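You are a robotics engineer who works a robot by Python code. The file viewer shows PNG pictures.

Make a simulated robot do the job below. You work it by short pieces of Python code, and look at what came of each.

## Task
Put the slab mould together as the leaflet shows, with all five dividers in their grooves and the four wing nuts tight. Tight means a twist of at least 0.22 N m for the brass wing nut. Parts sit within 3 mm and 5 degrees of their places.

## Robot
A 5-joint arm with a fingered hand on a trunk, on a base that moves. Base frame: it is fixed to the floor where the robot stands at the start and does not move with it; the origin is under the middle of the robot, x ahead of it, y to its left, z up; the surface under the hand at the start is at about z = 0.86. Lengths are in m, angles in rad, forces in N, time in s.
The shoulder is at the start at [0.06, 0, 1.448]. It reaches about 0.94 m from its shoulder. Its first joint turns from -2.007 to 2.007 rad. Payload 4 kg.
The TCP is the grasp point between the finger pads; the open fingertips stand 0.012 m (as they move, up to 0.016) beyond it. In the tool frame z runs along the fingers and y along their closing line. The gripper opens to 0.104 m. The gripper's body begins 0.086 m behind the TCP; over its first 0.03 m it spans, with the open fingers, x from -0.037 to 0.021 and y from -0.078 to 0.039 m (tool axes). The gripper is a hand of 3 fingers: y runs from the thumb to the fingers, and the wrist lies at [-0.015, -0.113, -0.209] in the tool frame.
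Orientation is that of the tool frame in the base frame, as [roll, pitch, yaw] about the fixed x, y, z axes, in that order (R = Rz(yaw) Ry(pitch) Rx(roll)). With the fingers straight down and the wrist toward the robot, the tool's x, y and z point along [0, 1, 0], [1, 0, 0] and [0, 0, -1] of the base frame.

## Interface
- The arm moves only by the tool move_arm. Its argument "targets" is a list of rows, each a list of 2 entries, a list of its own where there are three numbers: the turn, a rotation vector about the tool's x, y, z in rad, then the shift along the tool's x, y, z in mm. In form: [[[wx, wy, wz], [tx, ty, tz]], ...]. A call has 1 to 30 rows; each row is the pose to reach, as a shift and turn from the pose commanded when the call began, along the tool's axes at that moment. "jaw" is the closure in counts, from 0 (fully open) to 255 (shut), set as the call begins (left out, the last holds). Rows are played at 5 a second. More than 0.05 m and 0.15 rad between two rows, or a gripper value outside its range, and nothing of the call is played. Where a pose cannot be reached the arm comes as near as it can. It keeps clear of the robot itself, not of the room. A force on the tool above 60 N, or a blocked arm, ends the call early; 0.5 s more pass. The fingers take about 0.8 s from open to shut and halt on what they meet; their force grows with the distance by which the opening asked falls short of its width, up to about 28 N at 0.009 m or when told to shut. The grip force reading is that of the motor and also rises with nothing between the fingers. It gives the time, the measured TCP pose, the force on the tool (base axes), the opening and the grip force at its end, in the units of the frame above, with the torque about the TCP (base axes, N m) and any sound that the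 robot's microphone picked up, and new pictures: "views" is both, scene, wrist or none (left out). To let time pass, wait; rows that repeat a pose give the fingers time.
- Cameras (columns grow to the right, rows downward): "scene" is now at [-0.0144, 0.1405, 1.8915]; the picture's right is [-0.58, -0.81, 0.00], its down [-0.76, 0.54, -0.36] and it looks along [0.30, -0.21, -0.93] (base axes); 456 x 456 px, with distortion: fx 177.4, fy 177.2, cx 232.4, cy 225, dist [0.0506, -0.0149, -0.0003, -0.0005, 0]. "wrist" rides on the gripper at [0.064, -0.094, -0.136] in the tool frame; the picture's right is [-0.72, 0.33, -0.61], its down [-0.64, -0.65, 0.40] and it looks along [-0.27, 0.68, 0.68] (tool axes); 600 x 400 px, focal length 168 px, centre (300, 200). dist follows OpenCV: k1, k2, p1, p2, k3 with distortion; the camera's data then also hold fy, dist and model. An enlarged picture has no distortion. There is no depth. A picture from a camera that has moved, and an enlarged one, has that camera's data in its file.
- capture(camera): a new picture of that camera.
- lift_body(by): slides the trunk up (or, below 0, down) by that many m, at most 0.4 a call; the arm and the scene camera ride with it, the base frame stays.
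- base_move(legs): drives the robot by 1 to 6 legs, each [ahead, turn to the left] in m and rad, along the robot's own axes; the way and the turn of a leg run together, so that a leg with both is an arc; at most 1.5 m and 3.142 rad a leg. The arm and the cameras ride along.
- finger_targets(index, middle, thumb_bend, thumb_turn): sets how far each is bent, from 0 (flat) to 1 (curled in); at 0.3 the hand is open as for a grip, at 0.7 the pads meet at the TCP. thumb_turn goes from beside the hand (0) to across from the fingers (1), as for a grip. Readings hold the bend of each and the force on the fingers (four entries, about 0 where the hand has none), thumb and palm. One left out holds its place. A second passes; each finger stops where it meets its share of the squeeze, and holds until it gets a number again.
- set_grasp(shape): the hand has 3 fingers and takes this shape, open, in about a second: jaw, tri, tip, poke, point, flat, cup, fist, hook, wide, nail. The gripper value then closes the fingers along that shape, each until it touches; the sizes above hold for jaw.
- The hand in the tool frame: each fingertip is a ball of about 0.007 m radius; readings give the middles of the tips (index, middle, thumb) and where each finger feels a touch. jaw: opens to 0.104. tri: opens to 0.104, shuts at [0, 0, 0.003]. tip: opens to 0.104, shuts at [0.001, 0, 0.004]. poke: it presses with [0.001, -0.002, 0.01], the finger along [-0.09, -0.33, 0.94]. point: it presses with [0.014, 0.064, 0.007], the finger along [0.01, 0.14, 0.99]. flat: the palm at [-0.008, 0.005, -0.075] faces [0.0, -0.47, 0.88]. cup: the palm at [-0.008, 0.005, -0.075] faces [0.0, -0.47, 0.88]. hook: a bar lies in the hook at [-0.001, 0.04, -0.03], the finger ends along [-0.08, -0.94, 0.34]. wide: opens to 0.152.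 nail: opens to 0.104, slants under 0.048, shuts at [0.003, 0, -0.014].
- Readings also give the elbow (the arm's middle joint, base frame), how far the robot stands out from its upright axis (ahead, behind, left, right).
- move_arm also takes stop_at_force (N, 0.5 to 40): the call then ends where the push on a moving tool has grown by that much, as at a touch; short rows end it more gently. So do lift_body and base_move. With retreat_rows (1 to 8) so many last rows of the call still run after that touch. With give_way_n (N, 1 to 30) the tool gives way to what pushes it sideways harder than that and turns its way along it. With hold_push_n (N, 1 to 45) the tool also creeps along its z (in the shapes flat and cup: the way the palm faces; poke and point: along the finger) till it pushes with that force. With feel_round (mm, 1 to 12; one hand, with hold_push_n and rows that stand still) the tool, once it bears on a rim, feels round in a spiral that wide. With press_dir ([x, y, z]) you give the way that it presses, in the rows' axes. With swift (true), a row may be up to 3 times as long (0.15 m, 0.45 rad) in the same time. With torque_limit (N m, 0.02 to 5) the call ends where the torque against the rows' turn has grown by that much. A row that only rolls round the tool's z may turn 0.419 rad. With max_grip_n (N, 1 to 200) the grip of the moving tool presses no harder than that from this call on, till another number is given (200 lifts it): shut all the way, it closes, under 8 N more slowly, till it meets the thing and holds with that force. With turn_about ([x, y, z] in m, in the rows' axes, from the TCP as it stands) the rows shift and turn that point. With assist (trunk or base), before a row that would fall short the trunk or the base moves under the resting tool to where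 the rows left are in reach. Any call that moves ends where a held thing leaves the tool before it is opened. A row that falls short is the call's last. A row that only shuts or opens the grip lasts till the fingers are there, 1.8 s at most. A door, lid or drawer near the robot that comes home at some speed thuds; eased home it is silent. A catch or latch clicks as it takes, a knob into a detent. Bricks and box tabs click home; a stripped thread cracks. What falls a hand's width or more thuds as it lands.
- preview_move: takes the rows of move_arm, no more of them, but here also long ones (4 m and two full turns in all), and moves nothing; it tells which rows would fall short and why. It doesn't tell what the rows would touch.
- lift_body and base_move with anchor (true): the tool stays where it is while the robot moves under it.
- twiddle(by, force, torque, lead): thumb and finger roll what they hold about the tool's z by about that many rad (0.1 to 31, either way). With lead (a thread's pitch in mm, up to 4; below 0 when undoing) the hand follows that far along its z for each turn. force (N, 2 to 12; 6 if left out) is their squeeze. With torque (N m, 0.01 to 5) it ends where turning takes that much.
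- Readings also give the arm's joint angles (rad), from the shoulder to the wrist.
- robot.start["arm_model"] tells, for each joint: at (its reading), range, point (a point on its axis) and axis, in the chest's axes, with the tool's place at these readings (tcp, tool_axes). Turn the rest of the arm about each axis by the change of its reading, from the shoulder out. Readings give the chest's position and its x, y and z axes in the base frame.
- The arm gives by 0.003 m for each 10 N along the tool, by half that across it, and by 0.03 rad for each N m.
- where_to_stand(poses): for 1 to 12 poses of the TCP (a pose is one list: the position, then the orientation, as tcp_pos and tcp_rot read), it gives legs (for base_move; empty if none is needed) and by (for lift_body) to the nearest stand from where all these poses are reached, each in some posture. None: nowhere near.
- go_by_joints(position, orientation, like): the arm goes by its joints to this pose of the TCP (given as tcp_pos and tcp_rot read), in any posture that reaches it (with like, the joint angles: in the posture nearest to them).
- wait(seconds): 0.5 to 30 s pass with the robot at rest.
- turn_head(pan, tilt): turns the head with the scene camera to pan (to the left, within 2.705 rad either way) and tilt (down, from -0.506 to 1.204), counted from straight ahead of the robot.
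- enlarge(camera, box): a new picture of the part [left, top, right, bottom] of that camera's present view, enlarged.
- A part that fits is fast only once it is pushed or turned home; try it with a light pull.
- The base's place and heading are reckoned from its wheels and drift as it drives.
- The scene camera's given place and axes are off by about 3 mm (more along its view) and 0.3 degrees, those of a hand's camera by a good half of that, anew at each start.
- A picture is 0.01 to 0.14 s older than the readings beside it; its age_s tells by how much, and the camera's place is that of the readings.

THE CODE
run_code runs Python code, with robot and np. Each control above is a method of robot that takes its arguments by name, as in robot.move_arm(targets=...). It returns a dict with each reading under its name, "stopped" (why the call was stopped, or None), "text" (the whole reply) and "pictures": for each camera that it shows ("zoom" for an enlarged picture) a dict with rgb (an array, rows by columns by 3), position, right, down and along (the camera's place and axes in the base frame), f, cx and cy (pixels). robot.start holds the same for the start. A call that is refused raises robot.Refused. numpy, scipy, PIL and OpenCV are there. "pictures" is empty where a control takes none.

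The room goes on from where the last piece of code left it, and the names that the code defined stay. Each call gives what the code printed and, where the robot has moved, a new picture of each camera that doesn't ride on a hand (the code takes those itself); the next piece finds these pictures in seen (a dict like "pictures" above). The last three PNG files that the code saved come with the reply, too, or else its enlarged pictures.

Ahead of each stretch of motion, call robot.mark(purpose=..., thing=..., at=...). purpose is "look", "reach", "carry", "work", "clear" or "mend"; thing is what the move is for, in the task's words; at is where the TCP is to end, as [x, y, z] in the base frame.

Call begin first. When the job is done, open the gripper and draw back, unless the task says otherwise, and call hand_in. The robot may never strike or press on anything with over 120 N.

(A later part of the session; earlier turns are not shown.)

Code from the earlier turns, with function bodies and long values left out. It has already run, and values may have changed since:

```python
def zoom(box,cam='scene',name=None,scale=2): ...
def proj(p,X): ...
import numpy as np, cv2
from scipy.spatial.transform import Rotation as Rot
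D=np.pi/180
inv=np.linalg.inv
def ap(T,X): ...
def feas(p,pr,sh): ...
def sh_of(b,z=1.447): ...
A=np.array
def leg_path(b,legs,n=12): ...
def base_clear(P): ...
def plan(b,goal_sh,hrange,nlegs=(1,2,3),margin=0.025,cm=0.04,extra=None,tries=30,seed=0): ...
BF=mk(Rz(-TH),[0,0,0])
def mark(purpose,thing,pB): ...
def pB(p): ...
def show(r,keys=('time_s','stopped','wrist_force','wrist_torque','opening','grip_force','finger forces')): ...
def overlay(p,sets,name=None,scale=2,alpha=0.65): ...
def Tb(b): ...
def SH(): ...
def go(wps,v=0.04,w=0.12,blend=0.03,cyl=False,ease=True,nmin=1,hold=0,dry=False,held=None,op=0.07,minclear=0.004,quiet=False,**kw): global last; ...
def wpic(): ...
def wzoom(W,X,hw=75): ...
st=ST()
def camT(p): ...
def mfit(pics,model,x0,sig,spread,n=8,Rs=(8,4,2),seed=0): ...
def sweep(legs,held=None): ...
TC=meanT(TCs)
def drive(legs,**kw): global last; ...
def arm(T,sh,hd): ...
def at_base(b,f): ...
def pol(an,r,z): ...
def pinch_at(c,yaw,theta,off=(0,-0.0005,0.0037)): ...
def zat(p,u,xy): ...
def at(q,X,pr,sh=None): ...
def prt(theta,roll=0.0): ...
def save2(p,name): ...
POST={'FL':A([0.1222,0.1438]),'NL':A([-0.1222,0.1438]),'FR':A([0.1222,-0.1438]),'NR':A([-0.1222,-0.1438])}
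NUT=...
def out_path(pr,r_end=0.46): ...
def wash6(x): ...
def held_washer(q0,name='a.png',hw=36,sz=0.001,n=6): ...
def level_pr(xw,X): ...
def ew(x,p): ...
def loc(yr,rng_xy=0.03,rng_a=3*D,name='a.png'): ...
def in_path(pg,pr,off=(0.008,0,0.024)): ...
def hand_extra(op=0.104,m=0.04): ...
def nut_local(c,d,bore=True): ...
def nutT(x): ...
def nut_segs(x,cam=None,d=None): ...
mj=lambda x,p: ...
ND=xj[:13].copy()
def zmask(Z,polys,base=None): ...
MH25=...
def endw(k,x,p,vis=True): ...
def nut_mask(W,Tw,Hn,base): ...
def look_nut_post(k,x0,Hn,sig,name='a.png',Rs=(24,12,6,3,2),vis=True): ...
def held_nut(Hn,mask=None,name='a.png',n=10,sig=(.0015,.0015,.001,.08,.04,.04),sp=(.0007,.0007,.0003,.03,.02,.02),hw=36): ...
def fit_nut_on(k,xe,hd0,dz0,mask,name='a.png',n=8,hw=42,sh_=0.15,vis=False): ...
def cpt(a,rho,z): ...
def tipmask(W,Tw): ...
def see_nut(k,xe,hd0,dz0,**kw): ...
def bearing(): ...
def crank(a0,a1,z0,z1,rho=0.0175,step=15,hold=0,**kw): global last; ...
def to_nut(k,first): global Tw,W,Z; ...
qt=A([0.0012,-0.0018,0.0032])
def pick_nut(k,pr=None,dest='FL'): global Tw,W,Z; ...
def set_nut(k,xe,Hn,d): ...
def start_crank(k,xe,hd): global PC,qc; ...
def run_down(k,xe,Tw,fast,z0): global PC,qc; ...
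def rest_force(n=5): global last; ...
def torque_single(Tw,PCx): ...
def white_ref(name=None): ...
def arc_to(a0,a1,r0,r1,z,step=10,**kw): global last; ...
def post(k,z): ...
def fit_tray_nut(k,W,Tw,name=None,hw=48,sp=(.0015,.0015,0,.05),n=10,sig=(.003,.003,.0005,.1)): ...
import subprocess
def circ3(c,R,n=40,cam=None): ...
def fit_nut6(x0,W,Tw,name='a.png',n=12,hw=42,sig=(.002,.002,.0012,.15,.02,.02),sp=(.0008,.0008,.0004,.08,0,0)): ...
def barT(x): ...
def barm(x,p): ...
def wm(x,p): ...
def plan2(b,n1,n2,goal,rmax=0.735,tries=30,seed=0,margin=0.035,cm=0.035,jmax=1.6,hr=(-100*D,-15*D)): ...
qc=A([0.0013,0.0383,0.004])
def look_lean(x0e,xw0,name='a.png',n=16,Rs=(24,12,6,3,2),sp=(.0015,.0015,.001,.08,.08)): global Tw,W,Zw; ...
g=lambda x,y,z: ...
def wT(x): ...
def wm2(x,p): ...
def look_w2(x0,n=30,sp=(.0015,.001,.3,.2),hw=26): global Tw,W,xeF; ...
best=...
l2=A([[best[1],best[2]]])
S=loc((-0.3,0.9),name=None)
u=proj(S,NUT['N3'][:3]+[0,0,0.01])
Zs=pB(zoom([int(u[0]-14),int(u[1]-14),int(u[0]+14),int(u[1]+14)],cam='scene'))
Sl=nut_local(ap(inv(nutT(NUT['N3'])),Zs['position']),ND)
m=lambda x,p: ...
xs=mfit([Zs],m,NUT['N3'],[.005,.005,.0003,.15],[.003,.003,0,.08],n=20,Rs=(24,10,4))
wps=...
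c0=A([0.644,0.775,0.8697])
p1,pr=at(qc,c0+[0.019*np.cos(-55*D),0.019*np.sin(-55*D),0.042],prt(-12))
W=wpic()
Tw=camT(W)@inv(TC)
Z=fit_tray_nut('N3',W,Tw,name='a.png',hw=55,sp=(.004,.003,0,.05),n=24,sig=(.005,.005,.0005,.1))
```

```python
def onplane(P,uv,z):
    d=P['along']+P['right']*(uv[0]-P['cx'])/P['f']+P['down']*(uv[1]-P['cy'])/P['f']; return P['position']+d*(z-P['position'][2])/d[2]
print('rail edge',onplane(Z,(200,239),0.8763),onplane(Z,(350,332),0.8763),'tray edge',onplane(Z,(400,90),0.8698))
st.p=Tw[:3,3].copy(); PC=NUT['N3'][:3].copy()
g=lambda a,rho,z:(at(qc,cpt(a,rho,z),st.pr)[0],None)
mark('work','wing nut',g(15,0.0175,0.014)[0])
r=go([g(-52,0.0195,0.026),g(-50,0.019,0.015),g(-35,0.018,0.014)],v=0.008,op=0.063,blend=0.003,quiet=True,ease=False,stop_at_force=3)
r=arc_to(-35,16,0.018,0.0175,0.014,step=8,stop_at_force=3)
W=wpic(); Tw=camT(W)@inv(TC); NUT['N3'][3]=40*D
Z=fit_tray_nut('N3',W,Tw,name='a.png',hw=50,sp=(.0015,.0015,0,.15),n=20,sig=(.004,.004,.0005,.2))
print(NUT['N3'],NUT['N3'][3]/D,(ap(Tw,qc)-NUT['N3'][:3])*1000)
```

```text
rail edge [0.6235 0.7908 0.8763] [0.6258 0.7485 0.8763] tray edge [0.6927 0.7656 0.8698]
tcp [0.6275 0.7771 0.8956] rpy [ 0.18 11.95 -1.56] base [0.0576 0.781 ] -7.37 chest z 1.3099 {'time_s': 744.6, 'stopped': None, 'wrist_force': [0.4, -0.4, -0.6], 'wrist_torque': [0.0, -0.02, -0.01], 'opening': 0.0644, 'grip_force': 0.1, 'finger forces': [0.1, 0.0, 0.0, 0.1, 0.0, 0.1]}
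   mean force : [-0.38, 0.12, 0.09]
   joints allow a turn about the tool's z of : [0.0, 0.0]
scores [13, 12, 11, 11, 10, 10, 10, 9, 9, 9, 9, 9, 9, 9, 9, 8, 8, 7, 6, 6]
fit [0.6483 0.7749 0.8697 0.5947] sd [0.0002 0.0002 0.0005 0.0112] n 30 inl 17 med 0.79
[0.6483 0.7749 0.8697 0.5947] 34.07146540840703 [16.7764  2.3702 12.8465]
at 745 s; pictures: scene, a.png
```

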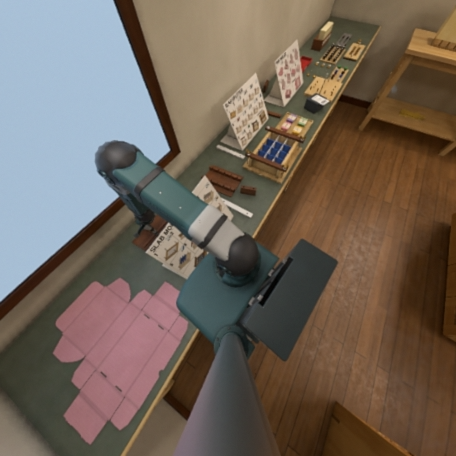

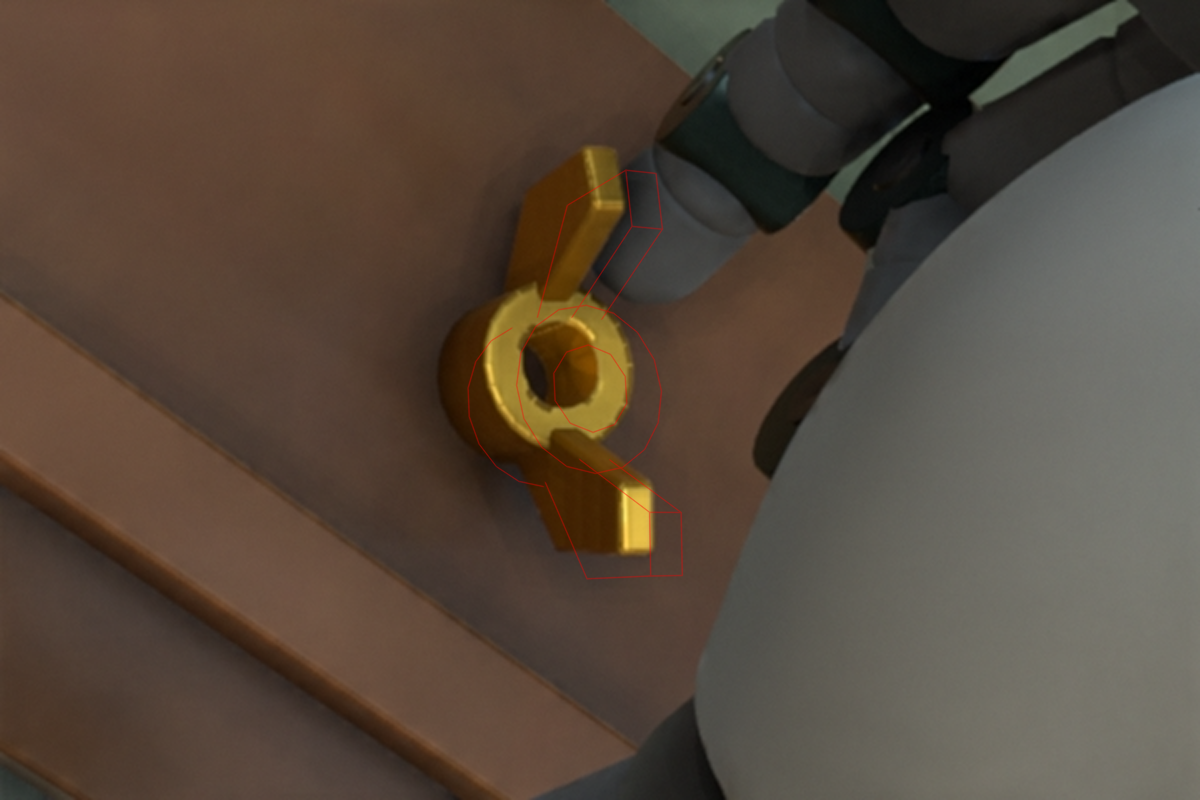

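```python
NUT['N3'][:2]+=[0.0,0.004]
Z=fit_tray_nut('N3',W,Tw,name='a.png',hw=50,sp=(.0015,.0015,0,.08),n=20,sig=(.004,.004,.0005,.2))
print(NUT['N3'],NUT['N3'][3]/D,(ap(Tw,qc)-NUT['N3'][:3])*1000)
```

```text
scores [32, 32, 32, 32, 32, 32, 32, 32, 32, 32, 32, 32, 32, 32, 32, 32, 32, 32, 12, 10]
fit [0.6483 0.779  0.8694 0.632 ] sd [0.0002 0.0002 0.0004 0.0058] n 62 inl 47 med 0.52
[0.6483 0.779  0.8694 0.632 ] 36.21372569918032 [16.782  -1.6517 13.1423]
at 745 s; pictures: a.png
```

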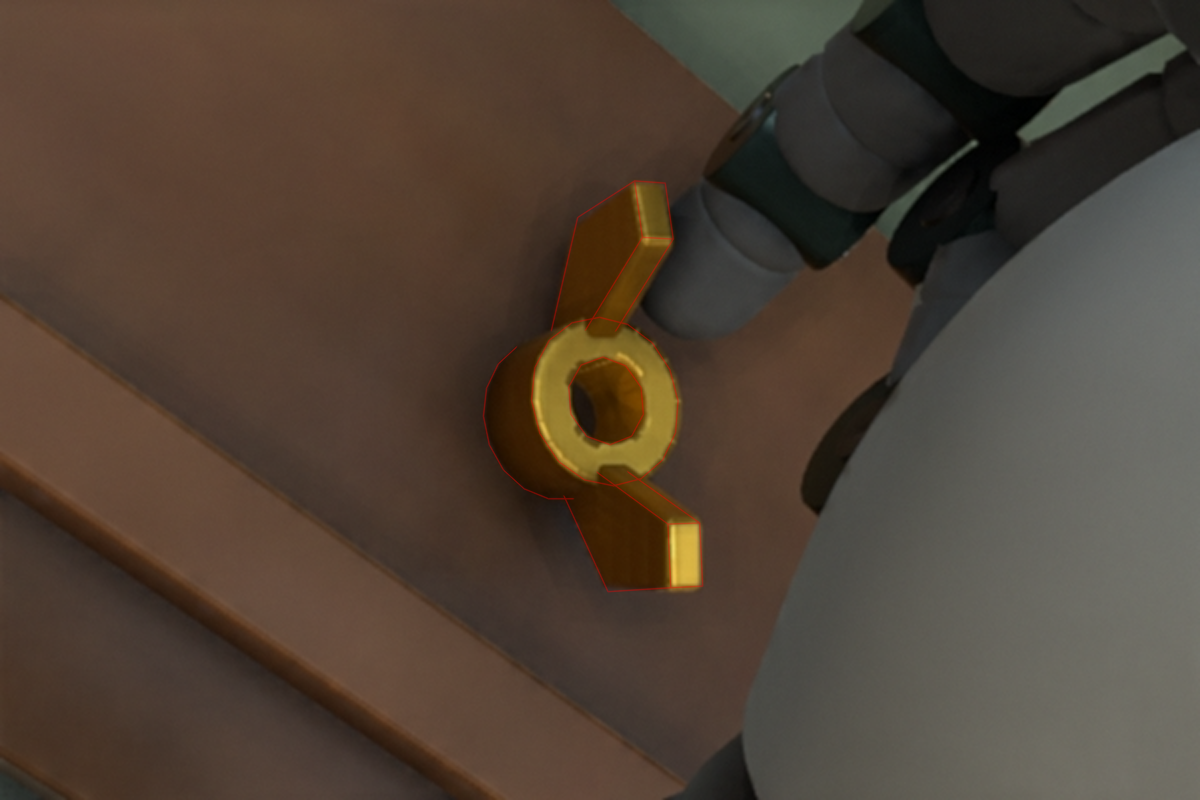

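```python
st.p=Tw[:3,3].copy(); PC=NUT['N3'][:3].copy()
r=go([g(1,0.0172,0.0135),g(7,0.0172,0.0135)],v=0.002,op=0.063,quiet=True,ease=False,stop_at_force=3,hold=1)
g2=lambda x,y,z:(at(qc,PC+A([x,y,z])/1000,st.pr)[0],None)
r=go([g2(17,-1,24),g2(9,-2,31),g2(0,0.5,27),g2(0,0.5,22.5)],v=0.007,op=0.063,quiet=True,blend=0.004)
W=wpic(); Tw=camT(W)@inv(TC); NUT['N3'][3]=45*D; NUT['N3'][1]+=0.001
Z=fit_tray_nut('N3',W,Tw,name='a.png',hw=45,sp=(.0012,.0012,0,.08),n=20,sig=(.004,.004,.0005,.2))
print(NUT['N3'],NUT['N3'][3]/D,(ap(Tw,qc)-NUT['N3'][:3])*1000)
```

```text
scores [35, 35, 35, 35, 35, 35, 35, 35, 35, 35, 35, 35, 35, 35, 35, 35, 35, 35, 35, 35]
fit [0.6478 0.78   0.8693 0.7247] sd [0.0002 0.0002 0.0004 0.0049] n 60 inl 49 med 0.39
[0.6478 0.78   0.8693 0.7247] 41.52054541097518 [ 0.0348 -0.1436 23.7583]
at 747 s; pictures: scene, a.png
```

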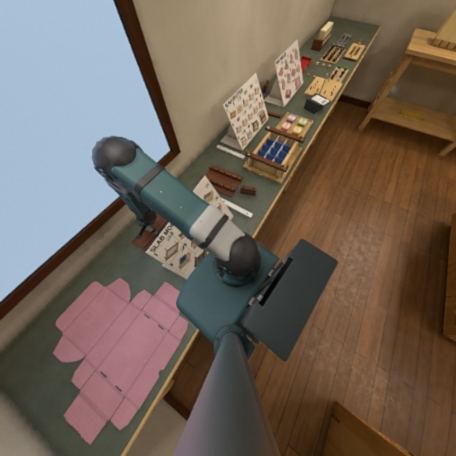

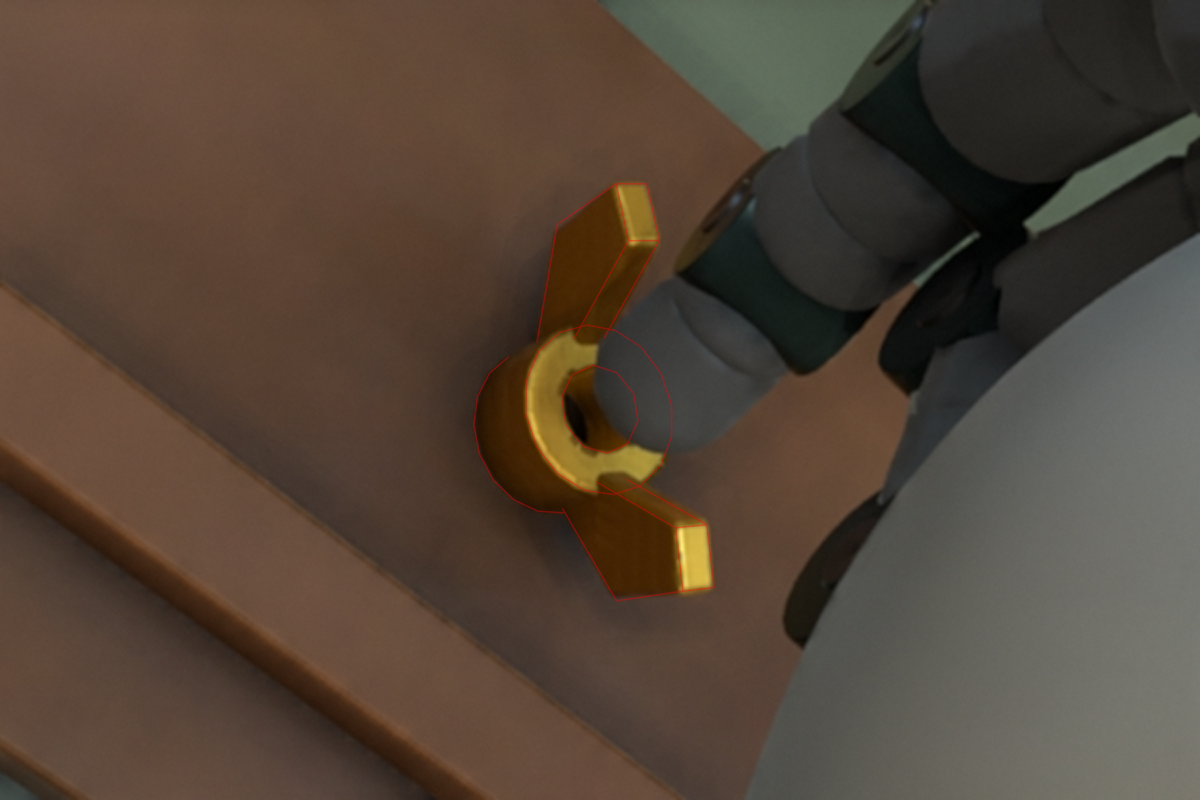

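```python
e=ap(Tw,qc)-NUT['N3'][:3]; d=A([-e[0],-e[1]-0.0008,0.0155-e[2]])
r=go([(st.p+[d[0],d[1],d[2]*0.5],None),(st.p+d+[0,0,-0.0015],None)],v=0.0025,op=0.063,stop_at_force=1.5,ease=False,blend=0.001,quiet=True); print(r['stopped'],r['finger forces'])
r=go([(st.p+[0.003,0,-0.0001],None),(st.p+[0.0145,0,-0.0001],None)],v=0.0035,op=0.063,stop_at_force=4,ease=False,blend=0.001,quiet=True); print(r['stopped'],r['finger forces'])
W=wpic(); Tw=camT(W)@inv(TC); NUT['N3'][:2]=ap(Tw,qc)[:2]+[-0.002,0.001]
Z=fit_tray_nut('N3',W,Tw,name='a.png',hw=55,sp=(.0015,.0015,0,.12),n=20,sig=(.003,.003,.0005,.2))
print(NUT['N3'],NUT['N3'][3]/D,(ap(Tw,qc)-NUT['N3'][:3])*1000)
```

```text
stopped in row 4: the force on the tool changed by as much as was asked; the commanded pose now lies on the row's line, as far along as the tool got [0.5, 0.0, 0.0, 0.0, 0.0, 0.1]
None [1.3, 0.0, 0.0, 0.1, 0.0, 0.0]
scores [26, 26, 26, 26, 26, 26, 26, 26, 26, 26, 26, 26, 26, 26, 26, 26, 26, 26, 19, 10]
fit [0.6599 0.7804 0.8691 0.6455] sd [0.0002 0.0002 0.0005 0.0069] n 40 inl 35 med 0.34
[0.6599 0.7804 0.8691 0.6455] 36.98397766460547 [ 2.0783 -1.0381 16.8262]
at 750 s; pictures: scene, a.png
```

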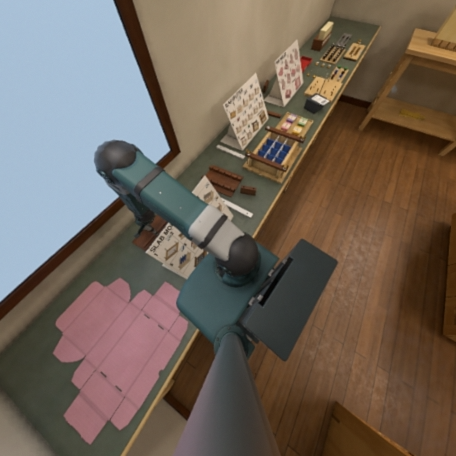

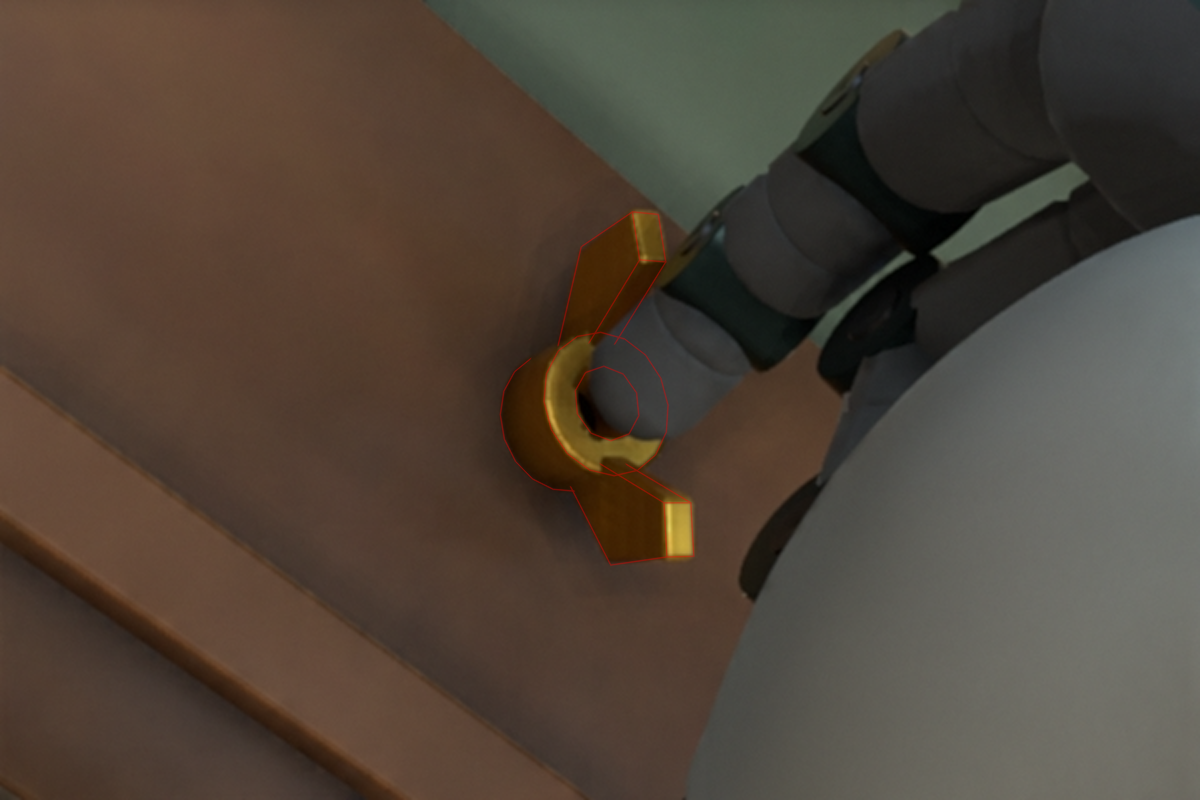

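```python
st.p=Tw[:3,3].copy()
pg,pr=at(qt,NUT['N3'][:3]+[0,0,0.0085],prt(0.8))
mark('reach','wing nut',pg)
r=go([(st.p+[-0.001,0,0.008],None),(st.p+[0.001,0,0.018],None)],v=0.01,op=0.063,quiet=True,ease=False,blend=0.003)
r=go([(pg+[0,0,0.030],pr)],v=0.012,w=0.08,op=0.063,jaw=192,minclear=-0.012,nmin=4)
W=wpic(); Tw=camT(W)@inv(TC)
Z=fit_tray_nut('N3',W,Tw,name='a.png',hw=48,n=16)
print(NUT['N3'],NUT['N3'][3]/D, (ap(Tw,qt)-NUT['N3'][:3])*1000,qt)
```

```text
rows 5 Lmax 0.471 qmin [-0.11  0.97  1.87 -0.42 -0.  ] qmax [-0.11  1.02  1.88 -0.17  0.  ] {'mould leaflet': 0.047, 'wall': 0.047, 'frame': 0.065}
tcp [0.6612 0.7789 0.9106] rpy [ 0.11 -0.61 -1.13] base [0.0576 0.781 ] -7.37 chest z 1.3099 {'time_s': 752.7, 'stopped': None, 'wrist_force': [-0.1, -0.1, -0.4], 'wrist_torque': [0.01, 0.0, 0.02], 'opening': 0.0273, 'grip_force': 0.1, 'finger forces': [0.0, 0.1, 0.1, 0.1, 0.0, 0.0]}
   joints allow a turn about the tool's z of : [0.0, 0.0]
  meas-cmd mm [-0.4 -0.2 -0.2] deg [ 0.12  0.19 -0.17] q [-0.11   1.025  1.881 -0.421  0.002]
scores [24, 24, 24, 24, 24, 24, 24, 24, 24, 24, 24, 24, 24, 24, 24, 24]
fit [0.6587 0.7808 0.8691 0.6361] sd [0.0003 0.0002 0.0004 0.0082] n 45 inl 33 med 0.47
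[0.6587 0.7808 0.8691 0.6361] 36.446144001348635 [ 0.1641 -1.1697 38.1103] [ 0.0012 -0.0018  0.0032]
at 753 s; pictures: scene, a.png
```

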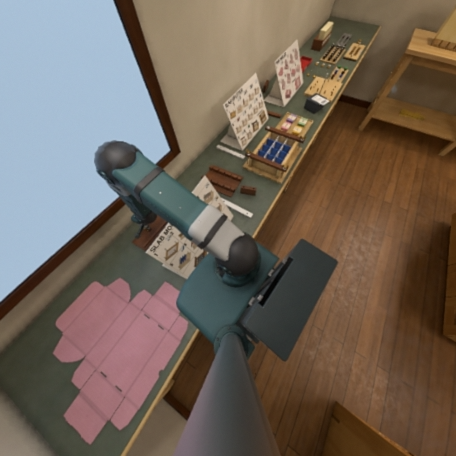

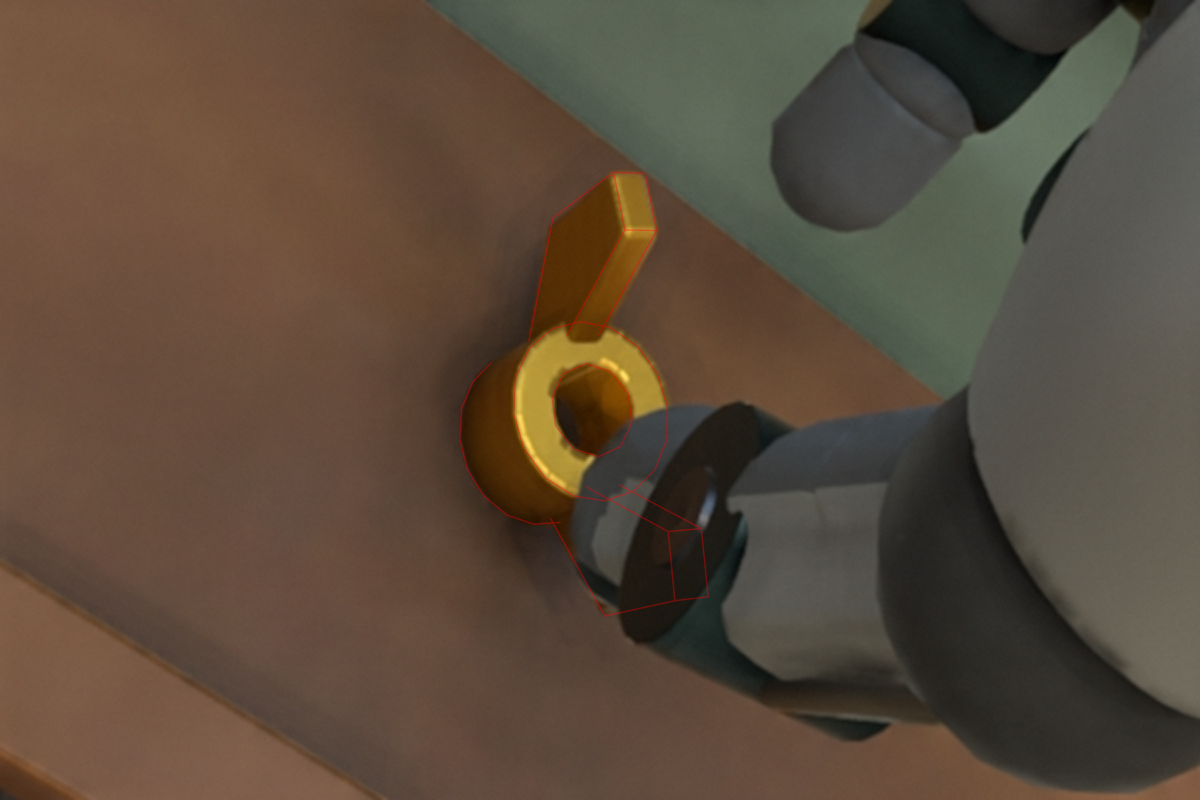

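```python
k='N3'; st.p=Tw[:3,3].copy()
pg,pr=at(qt,NUT[k][:3]+[0,0,0.0095],prt(0.8))
r=go([(pg+[0,0,0.018],pr),(pg,pr)],v=0.007,op=0.026,blend=0.003,minclear=-0.012,stop_at_force=4)
W=wpic(); Tw=camT(W)@inv(TC); Z=wzoom(W,ap(Tw,qt),hw=42); Z['mask']=MH25
Sl=nut_local(ap(inv(nutT(NUT[k])),Z['position']),ND); m=lambda x,p:ap(nutT(x),Sl)
x=mfit([Z],m,NUT[k],[.002,.002,.001,.08],[.001,.001,0,.05],n=12,Rs=(14,6,3)); q=ap(inv(Tw),x[:3]+[0,0,0.0085]); print(q,q-qt,x[3]/D)
overlay(Z,[m(x,Z)],'b.png',alpha=0.4)
```

```text
rows 6 Lmax 0.481 qmin [-0.11  1.03  1.84 -0.46 -0.  ] qmax [-0.11  1.1   1.88 -0.43  0.  ] {'mould leaflet': 0.038, 'wall': 0.055, 'frame': 0.068}
tcp [0.6614 0.7795 0.8808] rpy [ 0.11 -0.61 -1.13] base [0.0576 0.7811] -7.37 chest z 1.3099 {'time_s': 754.4, 'stopped': None, 'wrist_force': [-0.8, -0.4, 0.0], 'wrist_torque': [0.01, 0.02, 0.01], 'opening': 0.0261, 'grip_force': 0.0, 'finger forces': [0.1, 0.0, 0.0, 0.0, 0.0, 0.1]}
   joints allow a turn about the tool's z of : [0.0, 0.0]
  meas-cmd mm [ 1.  -0.1 -1. ] deg [ 0.12  0.19 -0.21] q [-0.112  1.105  1.831 -0.45   0.003]
scores [15, 15, 15, 15, 15, 13, 12, 12, 12, 12, 11, 9]
fit [0.6598 0.7797 0.8684 0.642 ] sd [0.0005 0.0003 0.0007 0.0106] n 36 inl 22 med 0.73
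[ 0.0004 -0.0021  0.0046] [-0.0008 -0.0003  0.0014] 36.78641084367862
at 754 s; pictures: scene, b.png
```

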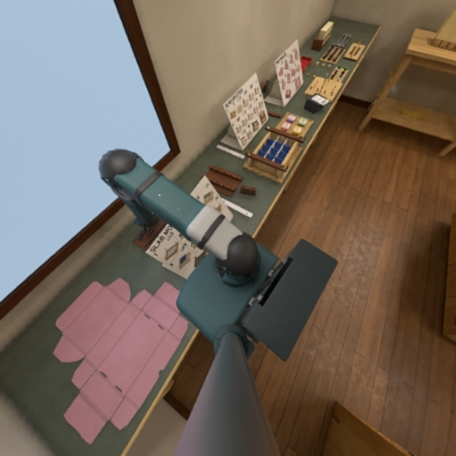

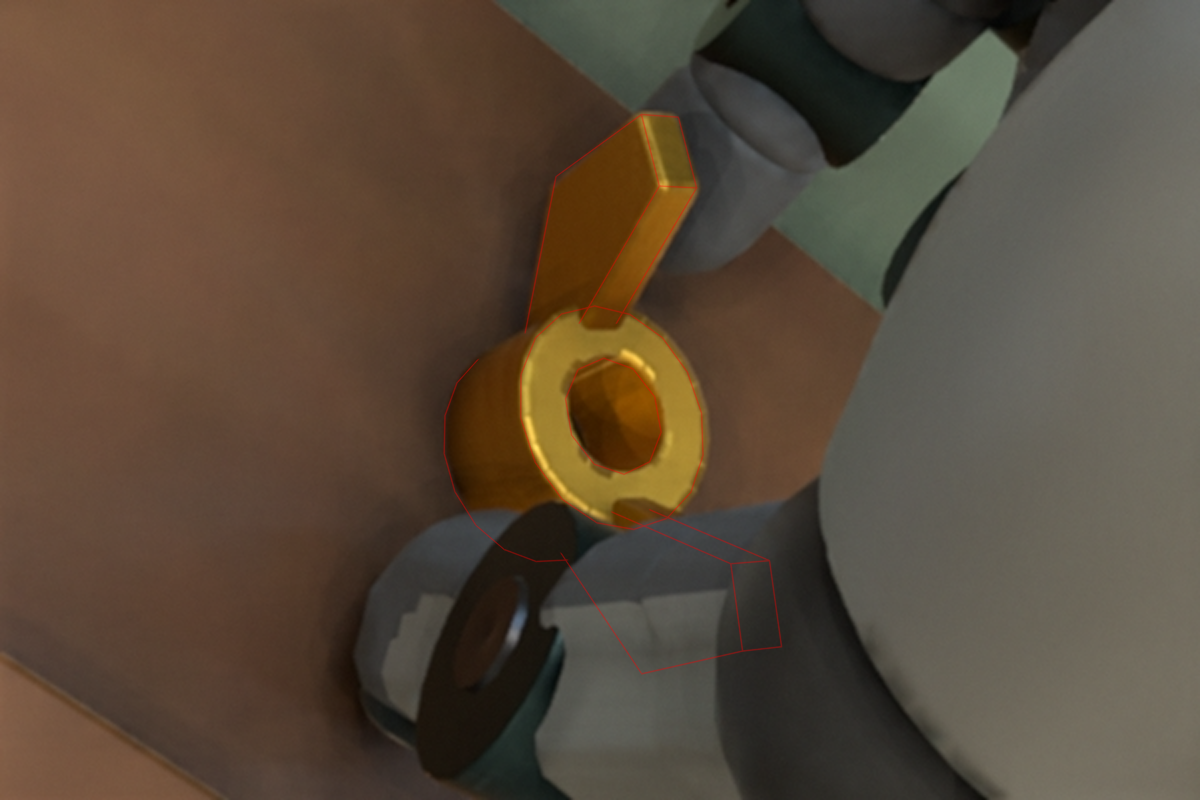

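```python
e=q-qt; e[2]=0.0007; dv=Tw[:3,:3]@e
r=go([(st.p+dv,None)],jaw=255,max_grip_n=8,quiet=True); show(r)
mark('carry','wing nut',post('FR',0.10))
r=go([(st.p+[0,0,0.04],None)],v=0.012,op=0.026,minclear=-0.012)
Hn=inv(Tw)@nutT(x); Hn[:3,3]-=e
Hn,W,Tw=held_nut(Hn,n=30,sig=(.002,.002,.0012,.12,.1,.1),sp=(.0007,.0007,.0004,.06,.05,.05))
```

```text
tcp [0.6611 0.7784 0.8809] rpy [ 0.11 -0.66 -1.19] base [0.0576 0.781 ] -7.37 chest z 1.3099 {'time_s': 755.1, 'stopped': None, 'wrist_force': [0.6, -1.2, 1.0], 'wrist_torque': [0.0, 0.01, 0.01], 'opening': 0.0131, 'grip_force': 1.7, 'finger forces': [1.5, 0.1, 0.0, 0.1, 1.1, 0.0]}
   touch : [[0.0002, 0.0079, 0.0053], None, [0.0, -0.0084, 0.0027]]
   joints allow a turn about the tool's z of : [0.0, 0.0]
rows 5 Lmax 0.479 qmin [-0.11  0.99  1.85 -0.46  0.  ] qmax [-0.11  1.09  1.9  -0.42  0.  ] {'mould leaflet': 0.038, 'wall': 0.056, 'frame': 0.065}
tcp [0.6605 0.7796 0.9206] rpy [ 0.11 -0.55 -1.08] base [0.0576 0.7811] -7.37 chest z 1.3099 {'time_s': 756.6, 'stopped': None, 'wrist_force': [-0.6, 0.2, -0.7], 'wrist_torque': [0.03, -0.01, 0.01], 'opening': 0.0139, 'grip_force': 8.2, 'finger forces': [7.4, 0.0, 0.0, 0.0, 7.2, 0.1]}
   touch : [[0.0007, 0.0069, 0.0042], None, [0.001, -0.0093, 0.0031]]
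   joints allow a turn about the tool's z of : [0.0, 0.0]
  meas-cmd mm [ 0.4  0.8 -0.5] deg [ 0.12  0.25 -0.07] q [-0.112  0.995  1.897 -0.407  0.003]
nut [17, 17, 16, 16, 16] foot in hand [ 2.8 -1.9 12.2] axis [0.027 0.015 1.   ] hd 41 tilt [ 0.1 -2.2]
at 757 s; pictures: scene, a.png
```

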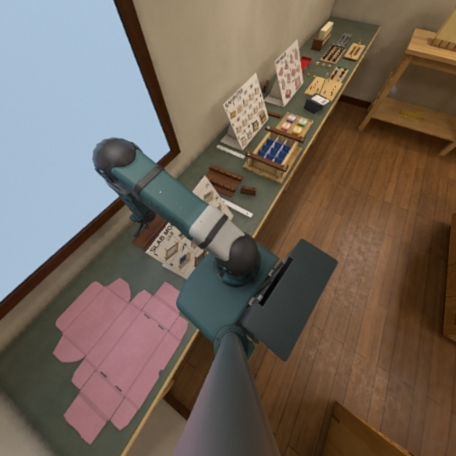

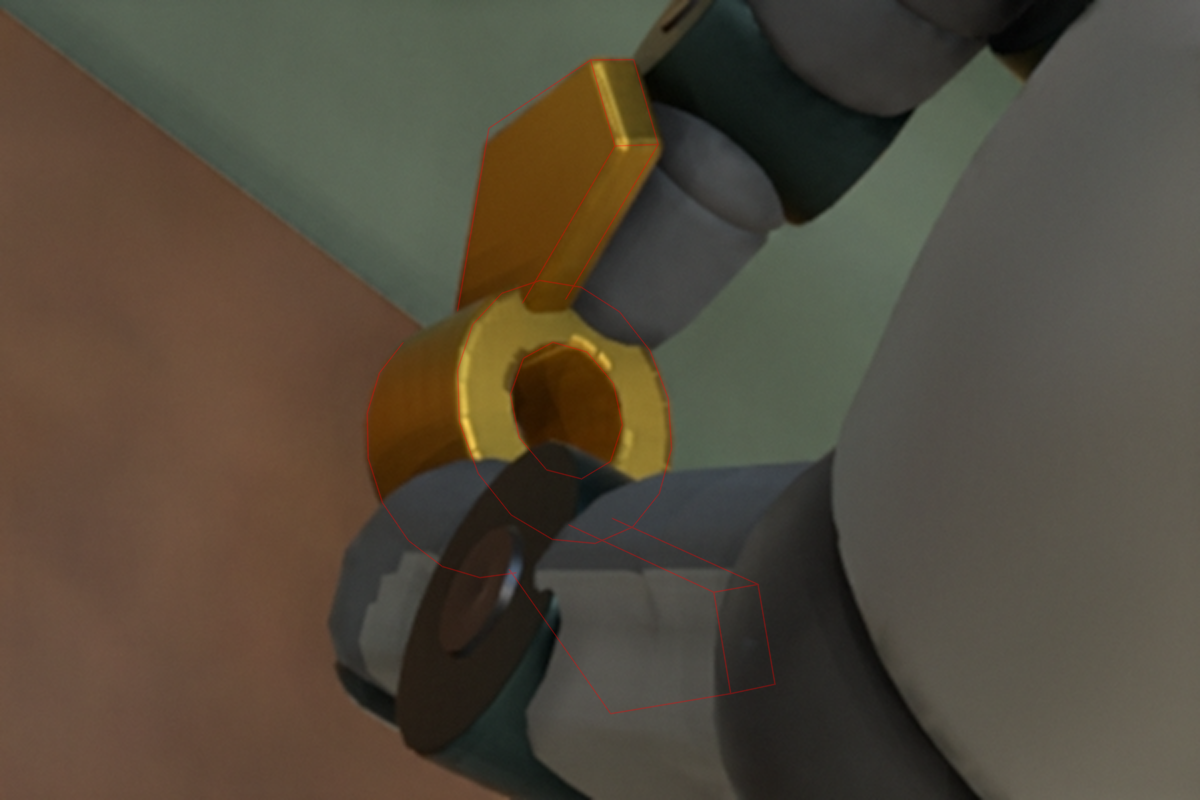

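```python
sh=SH(); hd=st.base[2]/D
wps=[(A([st.p[0]-0.003,st.p[1]-0.005,0.955]),st.pr),(pol(-22,0.55,1.0),prt(0.8)),(pol(-40,0.575,1.03),prt(0.8)),(pol(-62,0.53,1.04),prt(0.8)),(pol(hd-92,0.43,1.045),prt(0.8))]
r=go(wps,v=0.05,cyl=True,op=0.02,blend=0.03)
legs=plan(st.base,[-0.222,0.115],(42*D,58*D),nlegs=(2,3),margin=0.03,cm=0.04,tries=14,extra=hand_extra(op=0.02,m=0.04))
sweep(legs); P=leg_path(st.base,legs,2); print(np.c_[P[:,:2],P[:,2]/D].round(3))
rr=robot.capture(camera='wrist'); print([k_ for k_ in rr if k_!='pictures'])
```

```text
rows 22 Lmax 0.461 qmin [-0.1   0.5   1.92 -0.43 -0.  ] qmax [ 1.64  0.94  2.41 -0.18  0.  ] {'mould leaflet': 0.024, 'wall': 0.058, 'frame': 0.054}
tcp [0.0479 0.3495 1.0448] rpy [   0.11   -0.66 -101.34] base [0.0576 0.7809] -7.37 chest z 1.3099 {'time_s': 761.6, 'stopped': None, 'wrist_force': [-0.4, -0.4, 0.0], 'wrist_torque': [0.0, 0.01, 0.02], 'opening': 0.0143, 'grip_force': 8.0, 'finger forces': [7.4, 0.0, 0.0, 0.0, 6.9, 0.0]}
   touch : [[0.0018, 0.0068, 0.0043], None, [0.0015, -0.0085, 0.0018]]
   joints allow a turn about the tool's z of : [0.0, 0.0]
  meas-cmd mm [ 1.2  0.6 -0.2] deg [ 0.11 -0.14  0.03] q [ 1.637  0.497  2.41  -0.426  0.002]
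legs [[-0.381, 1.894], [-0.498, -0.753]] end [-0.254  0.064] hd 58.0 clear 0.027 col 0.109 cost 7.4
sweep {'mould leaflet': 0.078, 'splitter leaflet': 0.334, 'mailer leaflet': 0.604, 'wall': 0.43, 'frame': 0.424} hand ends [ 0.134 -0.125  1.045]
[[  0.057   0.781  -7.363]
 [ -0.115   0.719  46.898]
 [ -0.166   0.543 101.159]
 [ -0.164   0.295  79.579]
 [ -0.254   0.064  58.   ]]
['stopped', 'text', 'taken']
at 762 s; pictures: scene
```

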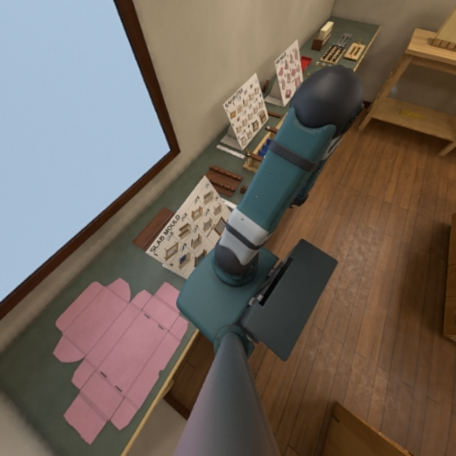

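```python
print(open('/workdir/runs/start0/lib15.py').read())
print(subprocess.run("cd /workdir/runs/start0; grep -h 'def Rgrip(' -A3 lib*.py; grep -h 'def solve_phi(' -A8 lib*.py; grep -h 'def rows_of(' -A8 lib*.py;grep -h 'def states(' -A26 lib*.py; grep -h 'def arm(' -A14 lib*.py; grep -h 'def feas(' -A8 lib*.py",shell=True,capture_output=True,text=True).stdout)
```

```text
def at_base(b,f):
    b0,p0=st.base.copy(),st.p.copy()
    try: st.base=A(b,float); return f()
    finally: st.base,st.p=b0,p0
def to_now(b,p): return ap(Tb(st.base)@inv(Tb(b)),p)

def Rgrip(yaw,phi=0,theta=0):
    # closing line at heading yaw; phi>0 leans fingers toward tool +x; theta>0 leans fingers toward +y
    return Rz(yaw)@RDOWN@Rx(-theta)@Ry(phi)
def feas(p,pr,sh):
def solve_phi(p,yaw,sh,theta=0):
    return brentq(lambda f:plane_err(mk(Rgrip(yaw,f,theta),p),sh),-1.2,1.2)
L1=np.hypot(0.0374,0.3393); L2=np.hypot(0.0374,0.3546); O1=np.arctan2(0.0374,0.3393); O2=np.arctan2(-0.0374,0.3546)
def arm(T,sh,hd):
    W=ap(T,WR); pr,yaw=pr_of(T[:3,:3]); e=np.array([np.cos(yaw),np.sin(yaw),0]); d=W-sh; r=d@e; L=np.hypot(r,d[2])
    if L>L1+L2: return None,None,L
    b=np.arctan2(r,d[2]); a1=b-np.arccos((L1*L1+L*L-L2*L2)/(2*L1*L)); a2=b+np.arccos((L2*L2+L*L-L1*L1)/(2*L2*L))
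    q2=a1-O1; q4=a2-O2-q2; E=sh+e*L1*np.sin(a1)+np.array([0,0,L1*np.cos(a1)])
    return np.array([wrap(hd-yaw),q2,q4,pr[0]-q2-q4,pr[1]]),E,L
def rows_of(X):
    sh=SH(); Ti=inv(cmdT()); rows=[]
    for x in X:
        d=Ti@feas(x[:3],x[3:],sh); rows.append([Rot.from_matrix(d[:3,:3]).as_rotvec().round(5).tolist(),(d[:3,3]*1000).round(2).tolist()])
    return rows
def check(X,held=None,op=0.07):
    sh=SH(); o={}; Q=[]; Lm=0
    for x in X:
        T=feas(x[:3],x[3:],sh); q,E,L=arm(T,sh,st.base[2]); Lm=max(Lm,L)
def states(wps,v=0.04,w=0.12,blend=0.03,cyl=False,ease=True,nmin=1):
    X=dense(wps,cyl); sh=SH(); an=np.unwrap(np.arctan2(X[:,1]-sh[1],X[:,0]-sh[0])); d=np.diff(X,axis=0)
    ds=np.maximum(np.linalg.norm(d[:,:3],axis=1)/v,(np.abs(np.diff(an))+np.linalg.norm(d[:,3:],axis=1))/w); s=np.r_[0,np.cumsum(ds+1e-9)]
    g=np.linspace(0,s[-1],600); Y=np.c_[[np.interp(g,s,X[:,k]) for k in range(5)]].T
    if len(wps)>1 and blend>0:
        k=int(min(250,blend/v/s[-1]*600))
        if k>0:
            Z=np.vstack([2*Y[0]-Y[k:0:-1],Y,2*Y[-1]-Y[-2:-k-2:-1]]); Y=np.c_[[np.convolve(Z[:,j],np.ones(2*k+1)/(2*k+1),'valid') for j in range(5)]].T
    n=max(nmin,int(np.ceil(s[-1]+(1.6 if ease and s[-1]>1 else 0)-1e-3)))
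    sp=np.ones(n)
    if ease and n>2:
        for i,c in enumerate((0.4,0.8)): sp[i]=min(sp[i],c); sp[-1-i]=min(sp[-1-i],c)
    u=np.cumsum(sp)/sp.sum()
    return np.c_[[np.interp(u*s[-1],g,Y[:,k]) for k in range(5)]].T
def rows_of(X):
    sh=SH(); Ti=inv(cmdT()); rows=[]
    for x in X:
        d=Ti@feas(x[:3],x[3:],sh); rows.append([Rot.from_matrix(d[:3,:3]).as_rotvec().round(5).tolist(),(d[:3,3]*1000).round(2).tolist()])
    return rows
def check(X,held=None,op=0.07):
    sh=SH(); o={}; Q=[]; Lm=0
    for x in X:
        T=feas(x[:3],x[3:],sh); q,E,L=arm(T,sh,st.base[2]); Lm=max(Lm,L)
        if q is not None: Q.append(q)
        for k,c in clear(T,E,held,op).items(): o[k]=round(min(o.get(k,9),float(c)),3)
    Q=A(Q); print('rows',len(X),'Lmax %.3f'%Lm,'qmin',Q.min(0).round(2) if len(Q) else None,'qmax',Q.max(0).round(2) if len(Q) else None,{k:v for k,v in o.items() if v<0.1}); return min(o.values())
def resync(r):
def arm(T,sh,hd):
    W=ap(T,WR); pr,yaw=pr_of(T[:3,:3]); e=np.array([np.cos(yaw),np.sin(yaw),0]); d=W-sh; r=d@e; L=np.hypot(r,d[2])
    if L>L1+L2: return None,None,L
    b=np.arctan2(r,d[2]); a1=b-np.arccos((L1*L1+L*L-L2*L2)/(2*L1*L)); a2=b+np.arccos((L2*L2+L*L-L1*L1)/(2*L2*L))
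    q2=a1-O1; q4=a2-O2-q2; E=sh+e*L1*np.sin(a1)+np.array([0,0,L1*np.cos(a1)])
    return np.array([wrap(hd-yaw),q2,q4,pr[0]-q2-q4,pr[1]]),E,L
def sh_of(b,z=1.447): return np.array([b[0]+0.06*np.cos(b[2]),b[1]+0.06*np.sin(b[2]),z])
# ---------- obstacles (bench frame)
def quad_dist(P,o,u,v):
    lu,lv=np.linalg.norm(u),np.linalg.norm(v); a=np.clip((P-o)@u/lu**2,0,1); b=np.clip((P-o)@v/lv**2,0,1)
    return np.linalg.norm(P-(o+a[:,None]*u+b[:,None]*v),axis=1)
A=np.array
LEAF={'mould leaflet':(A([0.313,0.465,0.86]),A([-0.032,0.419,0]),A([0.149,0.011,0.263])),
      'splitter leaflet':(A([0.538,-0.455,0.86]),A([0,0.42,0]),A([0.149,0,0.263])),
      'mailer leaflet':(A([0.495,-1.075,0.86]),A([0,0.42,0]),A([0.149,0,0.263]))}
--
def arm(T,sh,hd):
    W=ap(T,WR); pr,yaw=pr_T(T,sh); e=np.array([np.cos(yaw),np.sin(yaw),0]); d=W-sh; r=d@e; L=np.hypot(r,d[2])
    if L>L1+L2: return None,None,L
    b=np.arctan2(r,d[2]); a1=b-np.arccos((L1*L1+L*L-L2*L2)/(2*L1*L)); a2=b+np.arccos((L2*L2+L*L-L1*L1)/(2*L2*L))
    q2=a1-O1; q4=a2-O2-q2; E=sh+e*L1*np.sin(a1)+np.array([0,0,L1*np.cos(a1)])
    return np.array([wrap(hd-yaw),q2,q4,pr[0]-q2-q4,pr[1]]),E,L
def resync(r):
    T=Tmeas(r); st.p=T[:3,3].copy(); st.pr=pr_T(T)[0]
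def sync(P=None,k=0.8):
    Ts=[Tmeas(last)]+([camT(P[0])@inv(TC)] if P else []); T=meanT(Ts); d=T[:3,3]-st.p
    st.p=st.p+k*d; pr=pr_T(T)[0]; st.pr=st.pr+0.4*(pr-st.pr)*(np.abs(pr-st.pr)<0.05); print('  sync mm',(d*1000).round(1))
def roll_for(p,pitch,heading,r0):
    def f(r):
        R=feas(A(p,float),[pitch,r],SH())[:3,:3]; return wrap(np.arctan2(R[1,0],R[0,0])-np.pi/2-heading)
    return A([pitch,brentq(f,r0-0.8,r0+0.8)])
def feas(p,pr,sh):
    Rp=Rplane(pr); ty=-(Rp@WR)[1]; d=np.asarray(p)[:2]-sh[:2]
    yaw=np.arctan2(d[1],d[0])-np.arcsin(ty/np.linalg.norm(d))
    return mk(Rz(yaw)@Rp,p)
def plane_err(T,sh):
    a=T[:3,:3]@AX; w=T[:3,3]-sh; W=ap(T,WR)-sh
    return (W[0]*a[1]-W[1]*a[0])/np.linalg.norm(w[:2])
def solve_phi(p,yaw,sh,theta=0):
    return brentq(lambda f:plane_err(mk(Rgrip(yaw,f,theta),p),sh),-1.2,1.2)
at 762 s; pictures: none, as the robot has not moved
```

```python
QF=A([0.0012,-0.0010,0.0037])
bS=P[-1]
def fork_scan(b,k,psis):
    out=[]
    for psi in psis:
        def f():
            c=post(k,0.0948-0.0075+0.0145); g_,pr,phi=pinch_at(c,psi*D,0,off=QF); T=feas(g_,pr,SH()); q,E,L=arm(T,SH(),st.base[2]); return T,q,L,phi
        try: T,q,L,phi=at_base(b,f)
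        except Exception as e: out.append((psi,'err')); continue
        Tn=Tb(st.base)@inv(Tb(b))@T; To=inv(BF)@Tn
        w=robot.where_to_stand(poses=[list(map(float,To[:3,3]))+list(map(float,Rot.from_matrix(To[:3,:3]).as_euler('xyz')))])
        out.append((psi,round(phi/D),round(L,3),None if q is None else q.round(2).tolist(),w.get('legs'),w.get('by')))
    return out
for k,ps in dict(FL=(25,0,-30),NL=(25,0,-35),FR=(8,-25,-55),NR=(-8,-38,-68)).items():
    for o in fork_scan(bS,k,ps): print(k,o)
```

```text
FL (25, -24, np.float64(0.543), [1.06, 1.0, 1.58, -0.19, -0.63], [], 0.0)
FL (0, -4, np.float64(0.56), [1.1, 1.01, 1.5, -0.02, -0.11], [], 0.0)
FL (-30, 19, np.float64(0.539), [1.13, 1.01, 1.59, -0.17, 0.52], [], 0.0)
NL (25, -26, np.float64(0.309), [1.1, 0.74, 2.44, -0.81, -0.68], [], 0.0)
NL (0, -6, np.float64(0.326), [1.15, 0.7, 2.39, -0.6, -0.17], [], 0.0)
NL (-35, 19, np.float64(0.308), [1.21, 0.76, 2.44, -0.77, 0.53], [], 0.0)
FR (8, -30, np.float64(0.612), [1.46, 1.17, 1.22, -0.06, -0.76], [[0.0, -0.524]], -0.1)
FR (-25, -2, np.float64(0.639), [1.49, 1.22, 1.04, 0.23, -0.06], [[0.0, -0.524]], -0.1)
FR (-55, 21, np.float64(0.614), [1.52, 1.18, 1.21, 0.02, 0.58], [[0.0, -0.524]], -0.1)
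NR (-8, -25, np.float64(0.421), [1.67, 0.82, 2.06, -0.51, -0.67], [], 0.0)
NR (-38, -2, np.float64(0.439), [1.71, 0.81, 2.0, -0.31, -0.05], [], 0.0)
NR (-68, 21, np.float64(0.417), [1.75, 0.84, 2.08, -0.5, 0.57], [], 0.0)
at 762 s; pictures: scene
```

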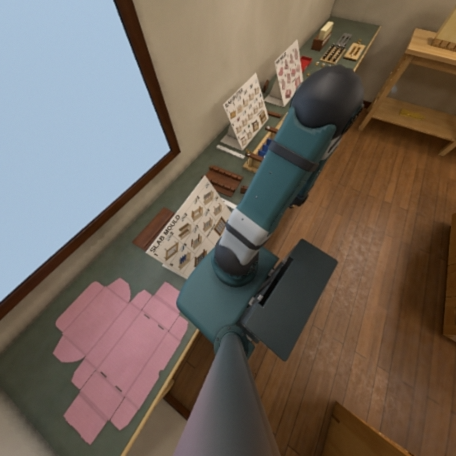

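```python
r=drive(legs)
S=loc((-0.6,0.5),name='a.png'); sh=SH()
for k in POST:
    dv=post(k,0)[:2]-sh[:2]; print(k,round(np.linalg.norm(dv),3),round(np.arctan2(dv[1],dv[0])/D,1))
```

```text
odometry minus plan mm [15.8 -2.4] deg 0.80
tcp [ 0.1343 -0.1244  1.0462] rpy [  0.    -0.72 -35.97] base [-0.2538  0.0641] 58.00 chest z 1.3098 {'time_s': 769.2, 'stopped': None, 'wrist_force': [-0.4, -0.6, 0.1], 'opening': 0.0143, 'grip_force': 7.5}
   touch : [[0.0015, 0.0079, 0.0033], None, [0.0013, -0.0099, 0.0019]]
   cut short : leg 1
fit [-0.      0.0056  0.0043] sd [0.0002 0.0002 0.0003] n 353 inl 302 med 0.44
  seen offset mm [-0.   5.6] deg 0.24
[-0.2538  0.0585] 57.76 [-0.2218  0.1092  1.3098] clear [0.248]
FL 0.659 -3.3
NL 0.416 -5.7
FR 0.738 -26.2
NR 0.532 -38.2
at 769 s; pictures: scene, a.png
```

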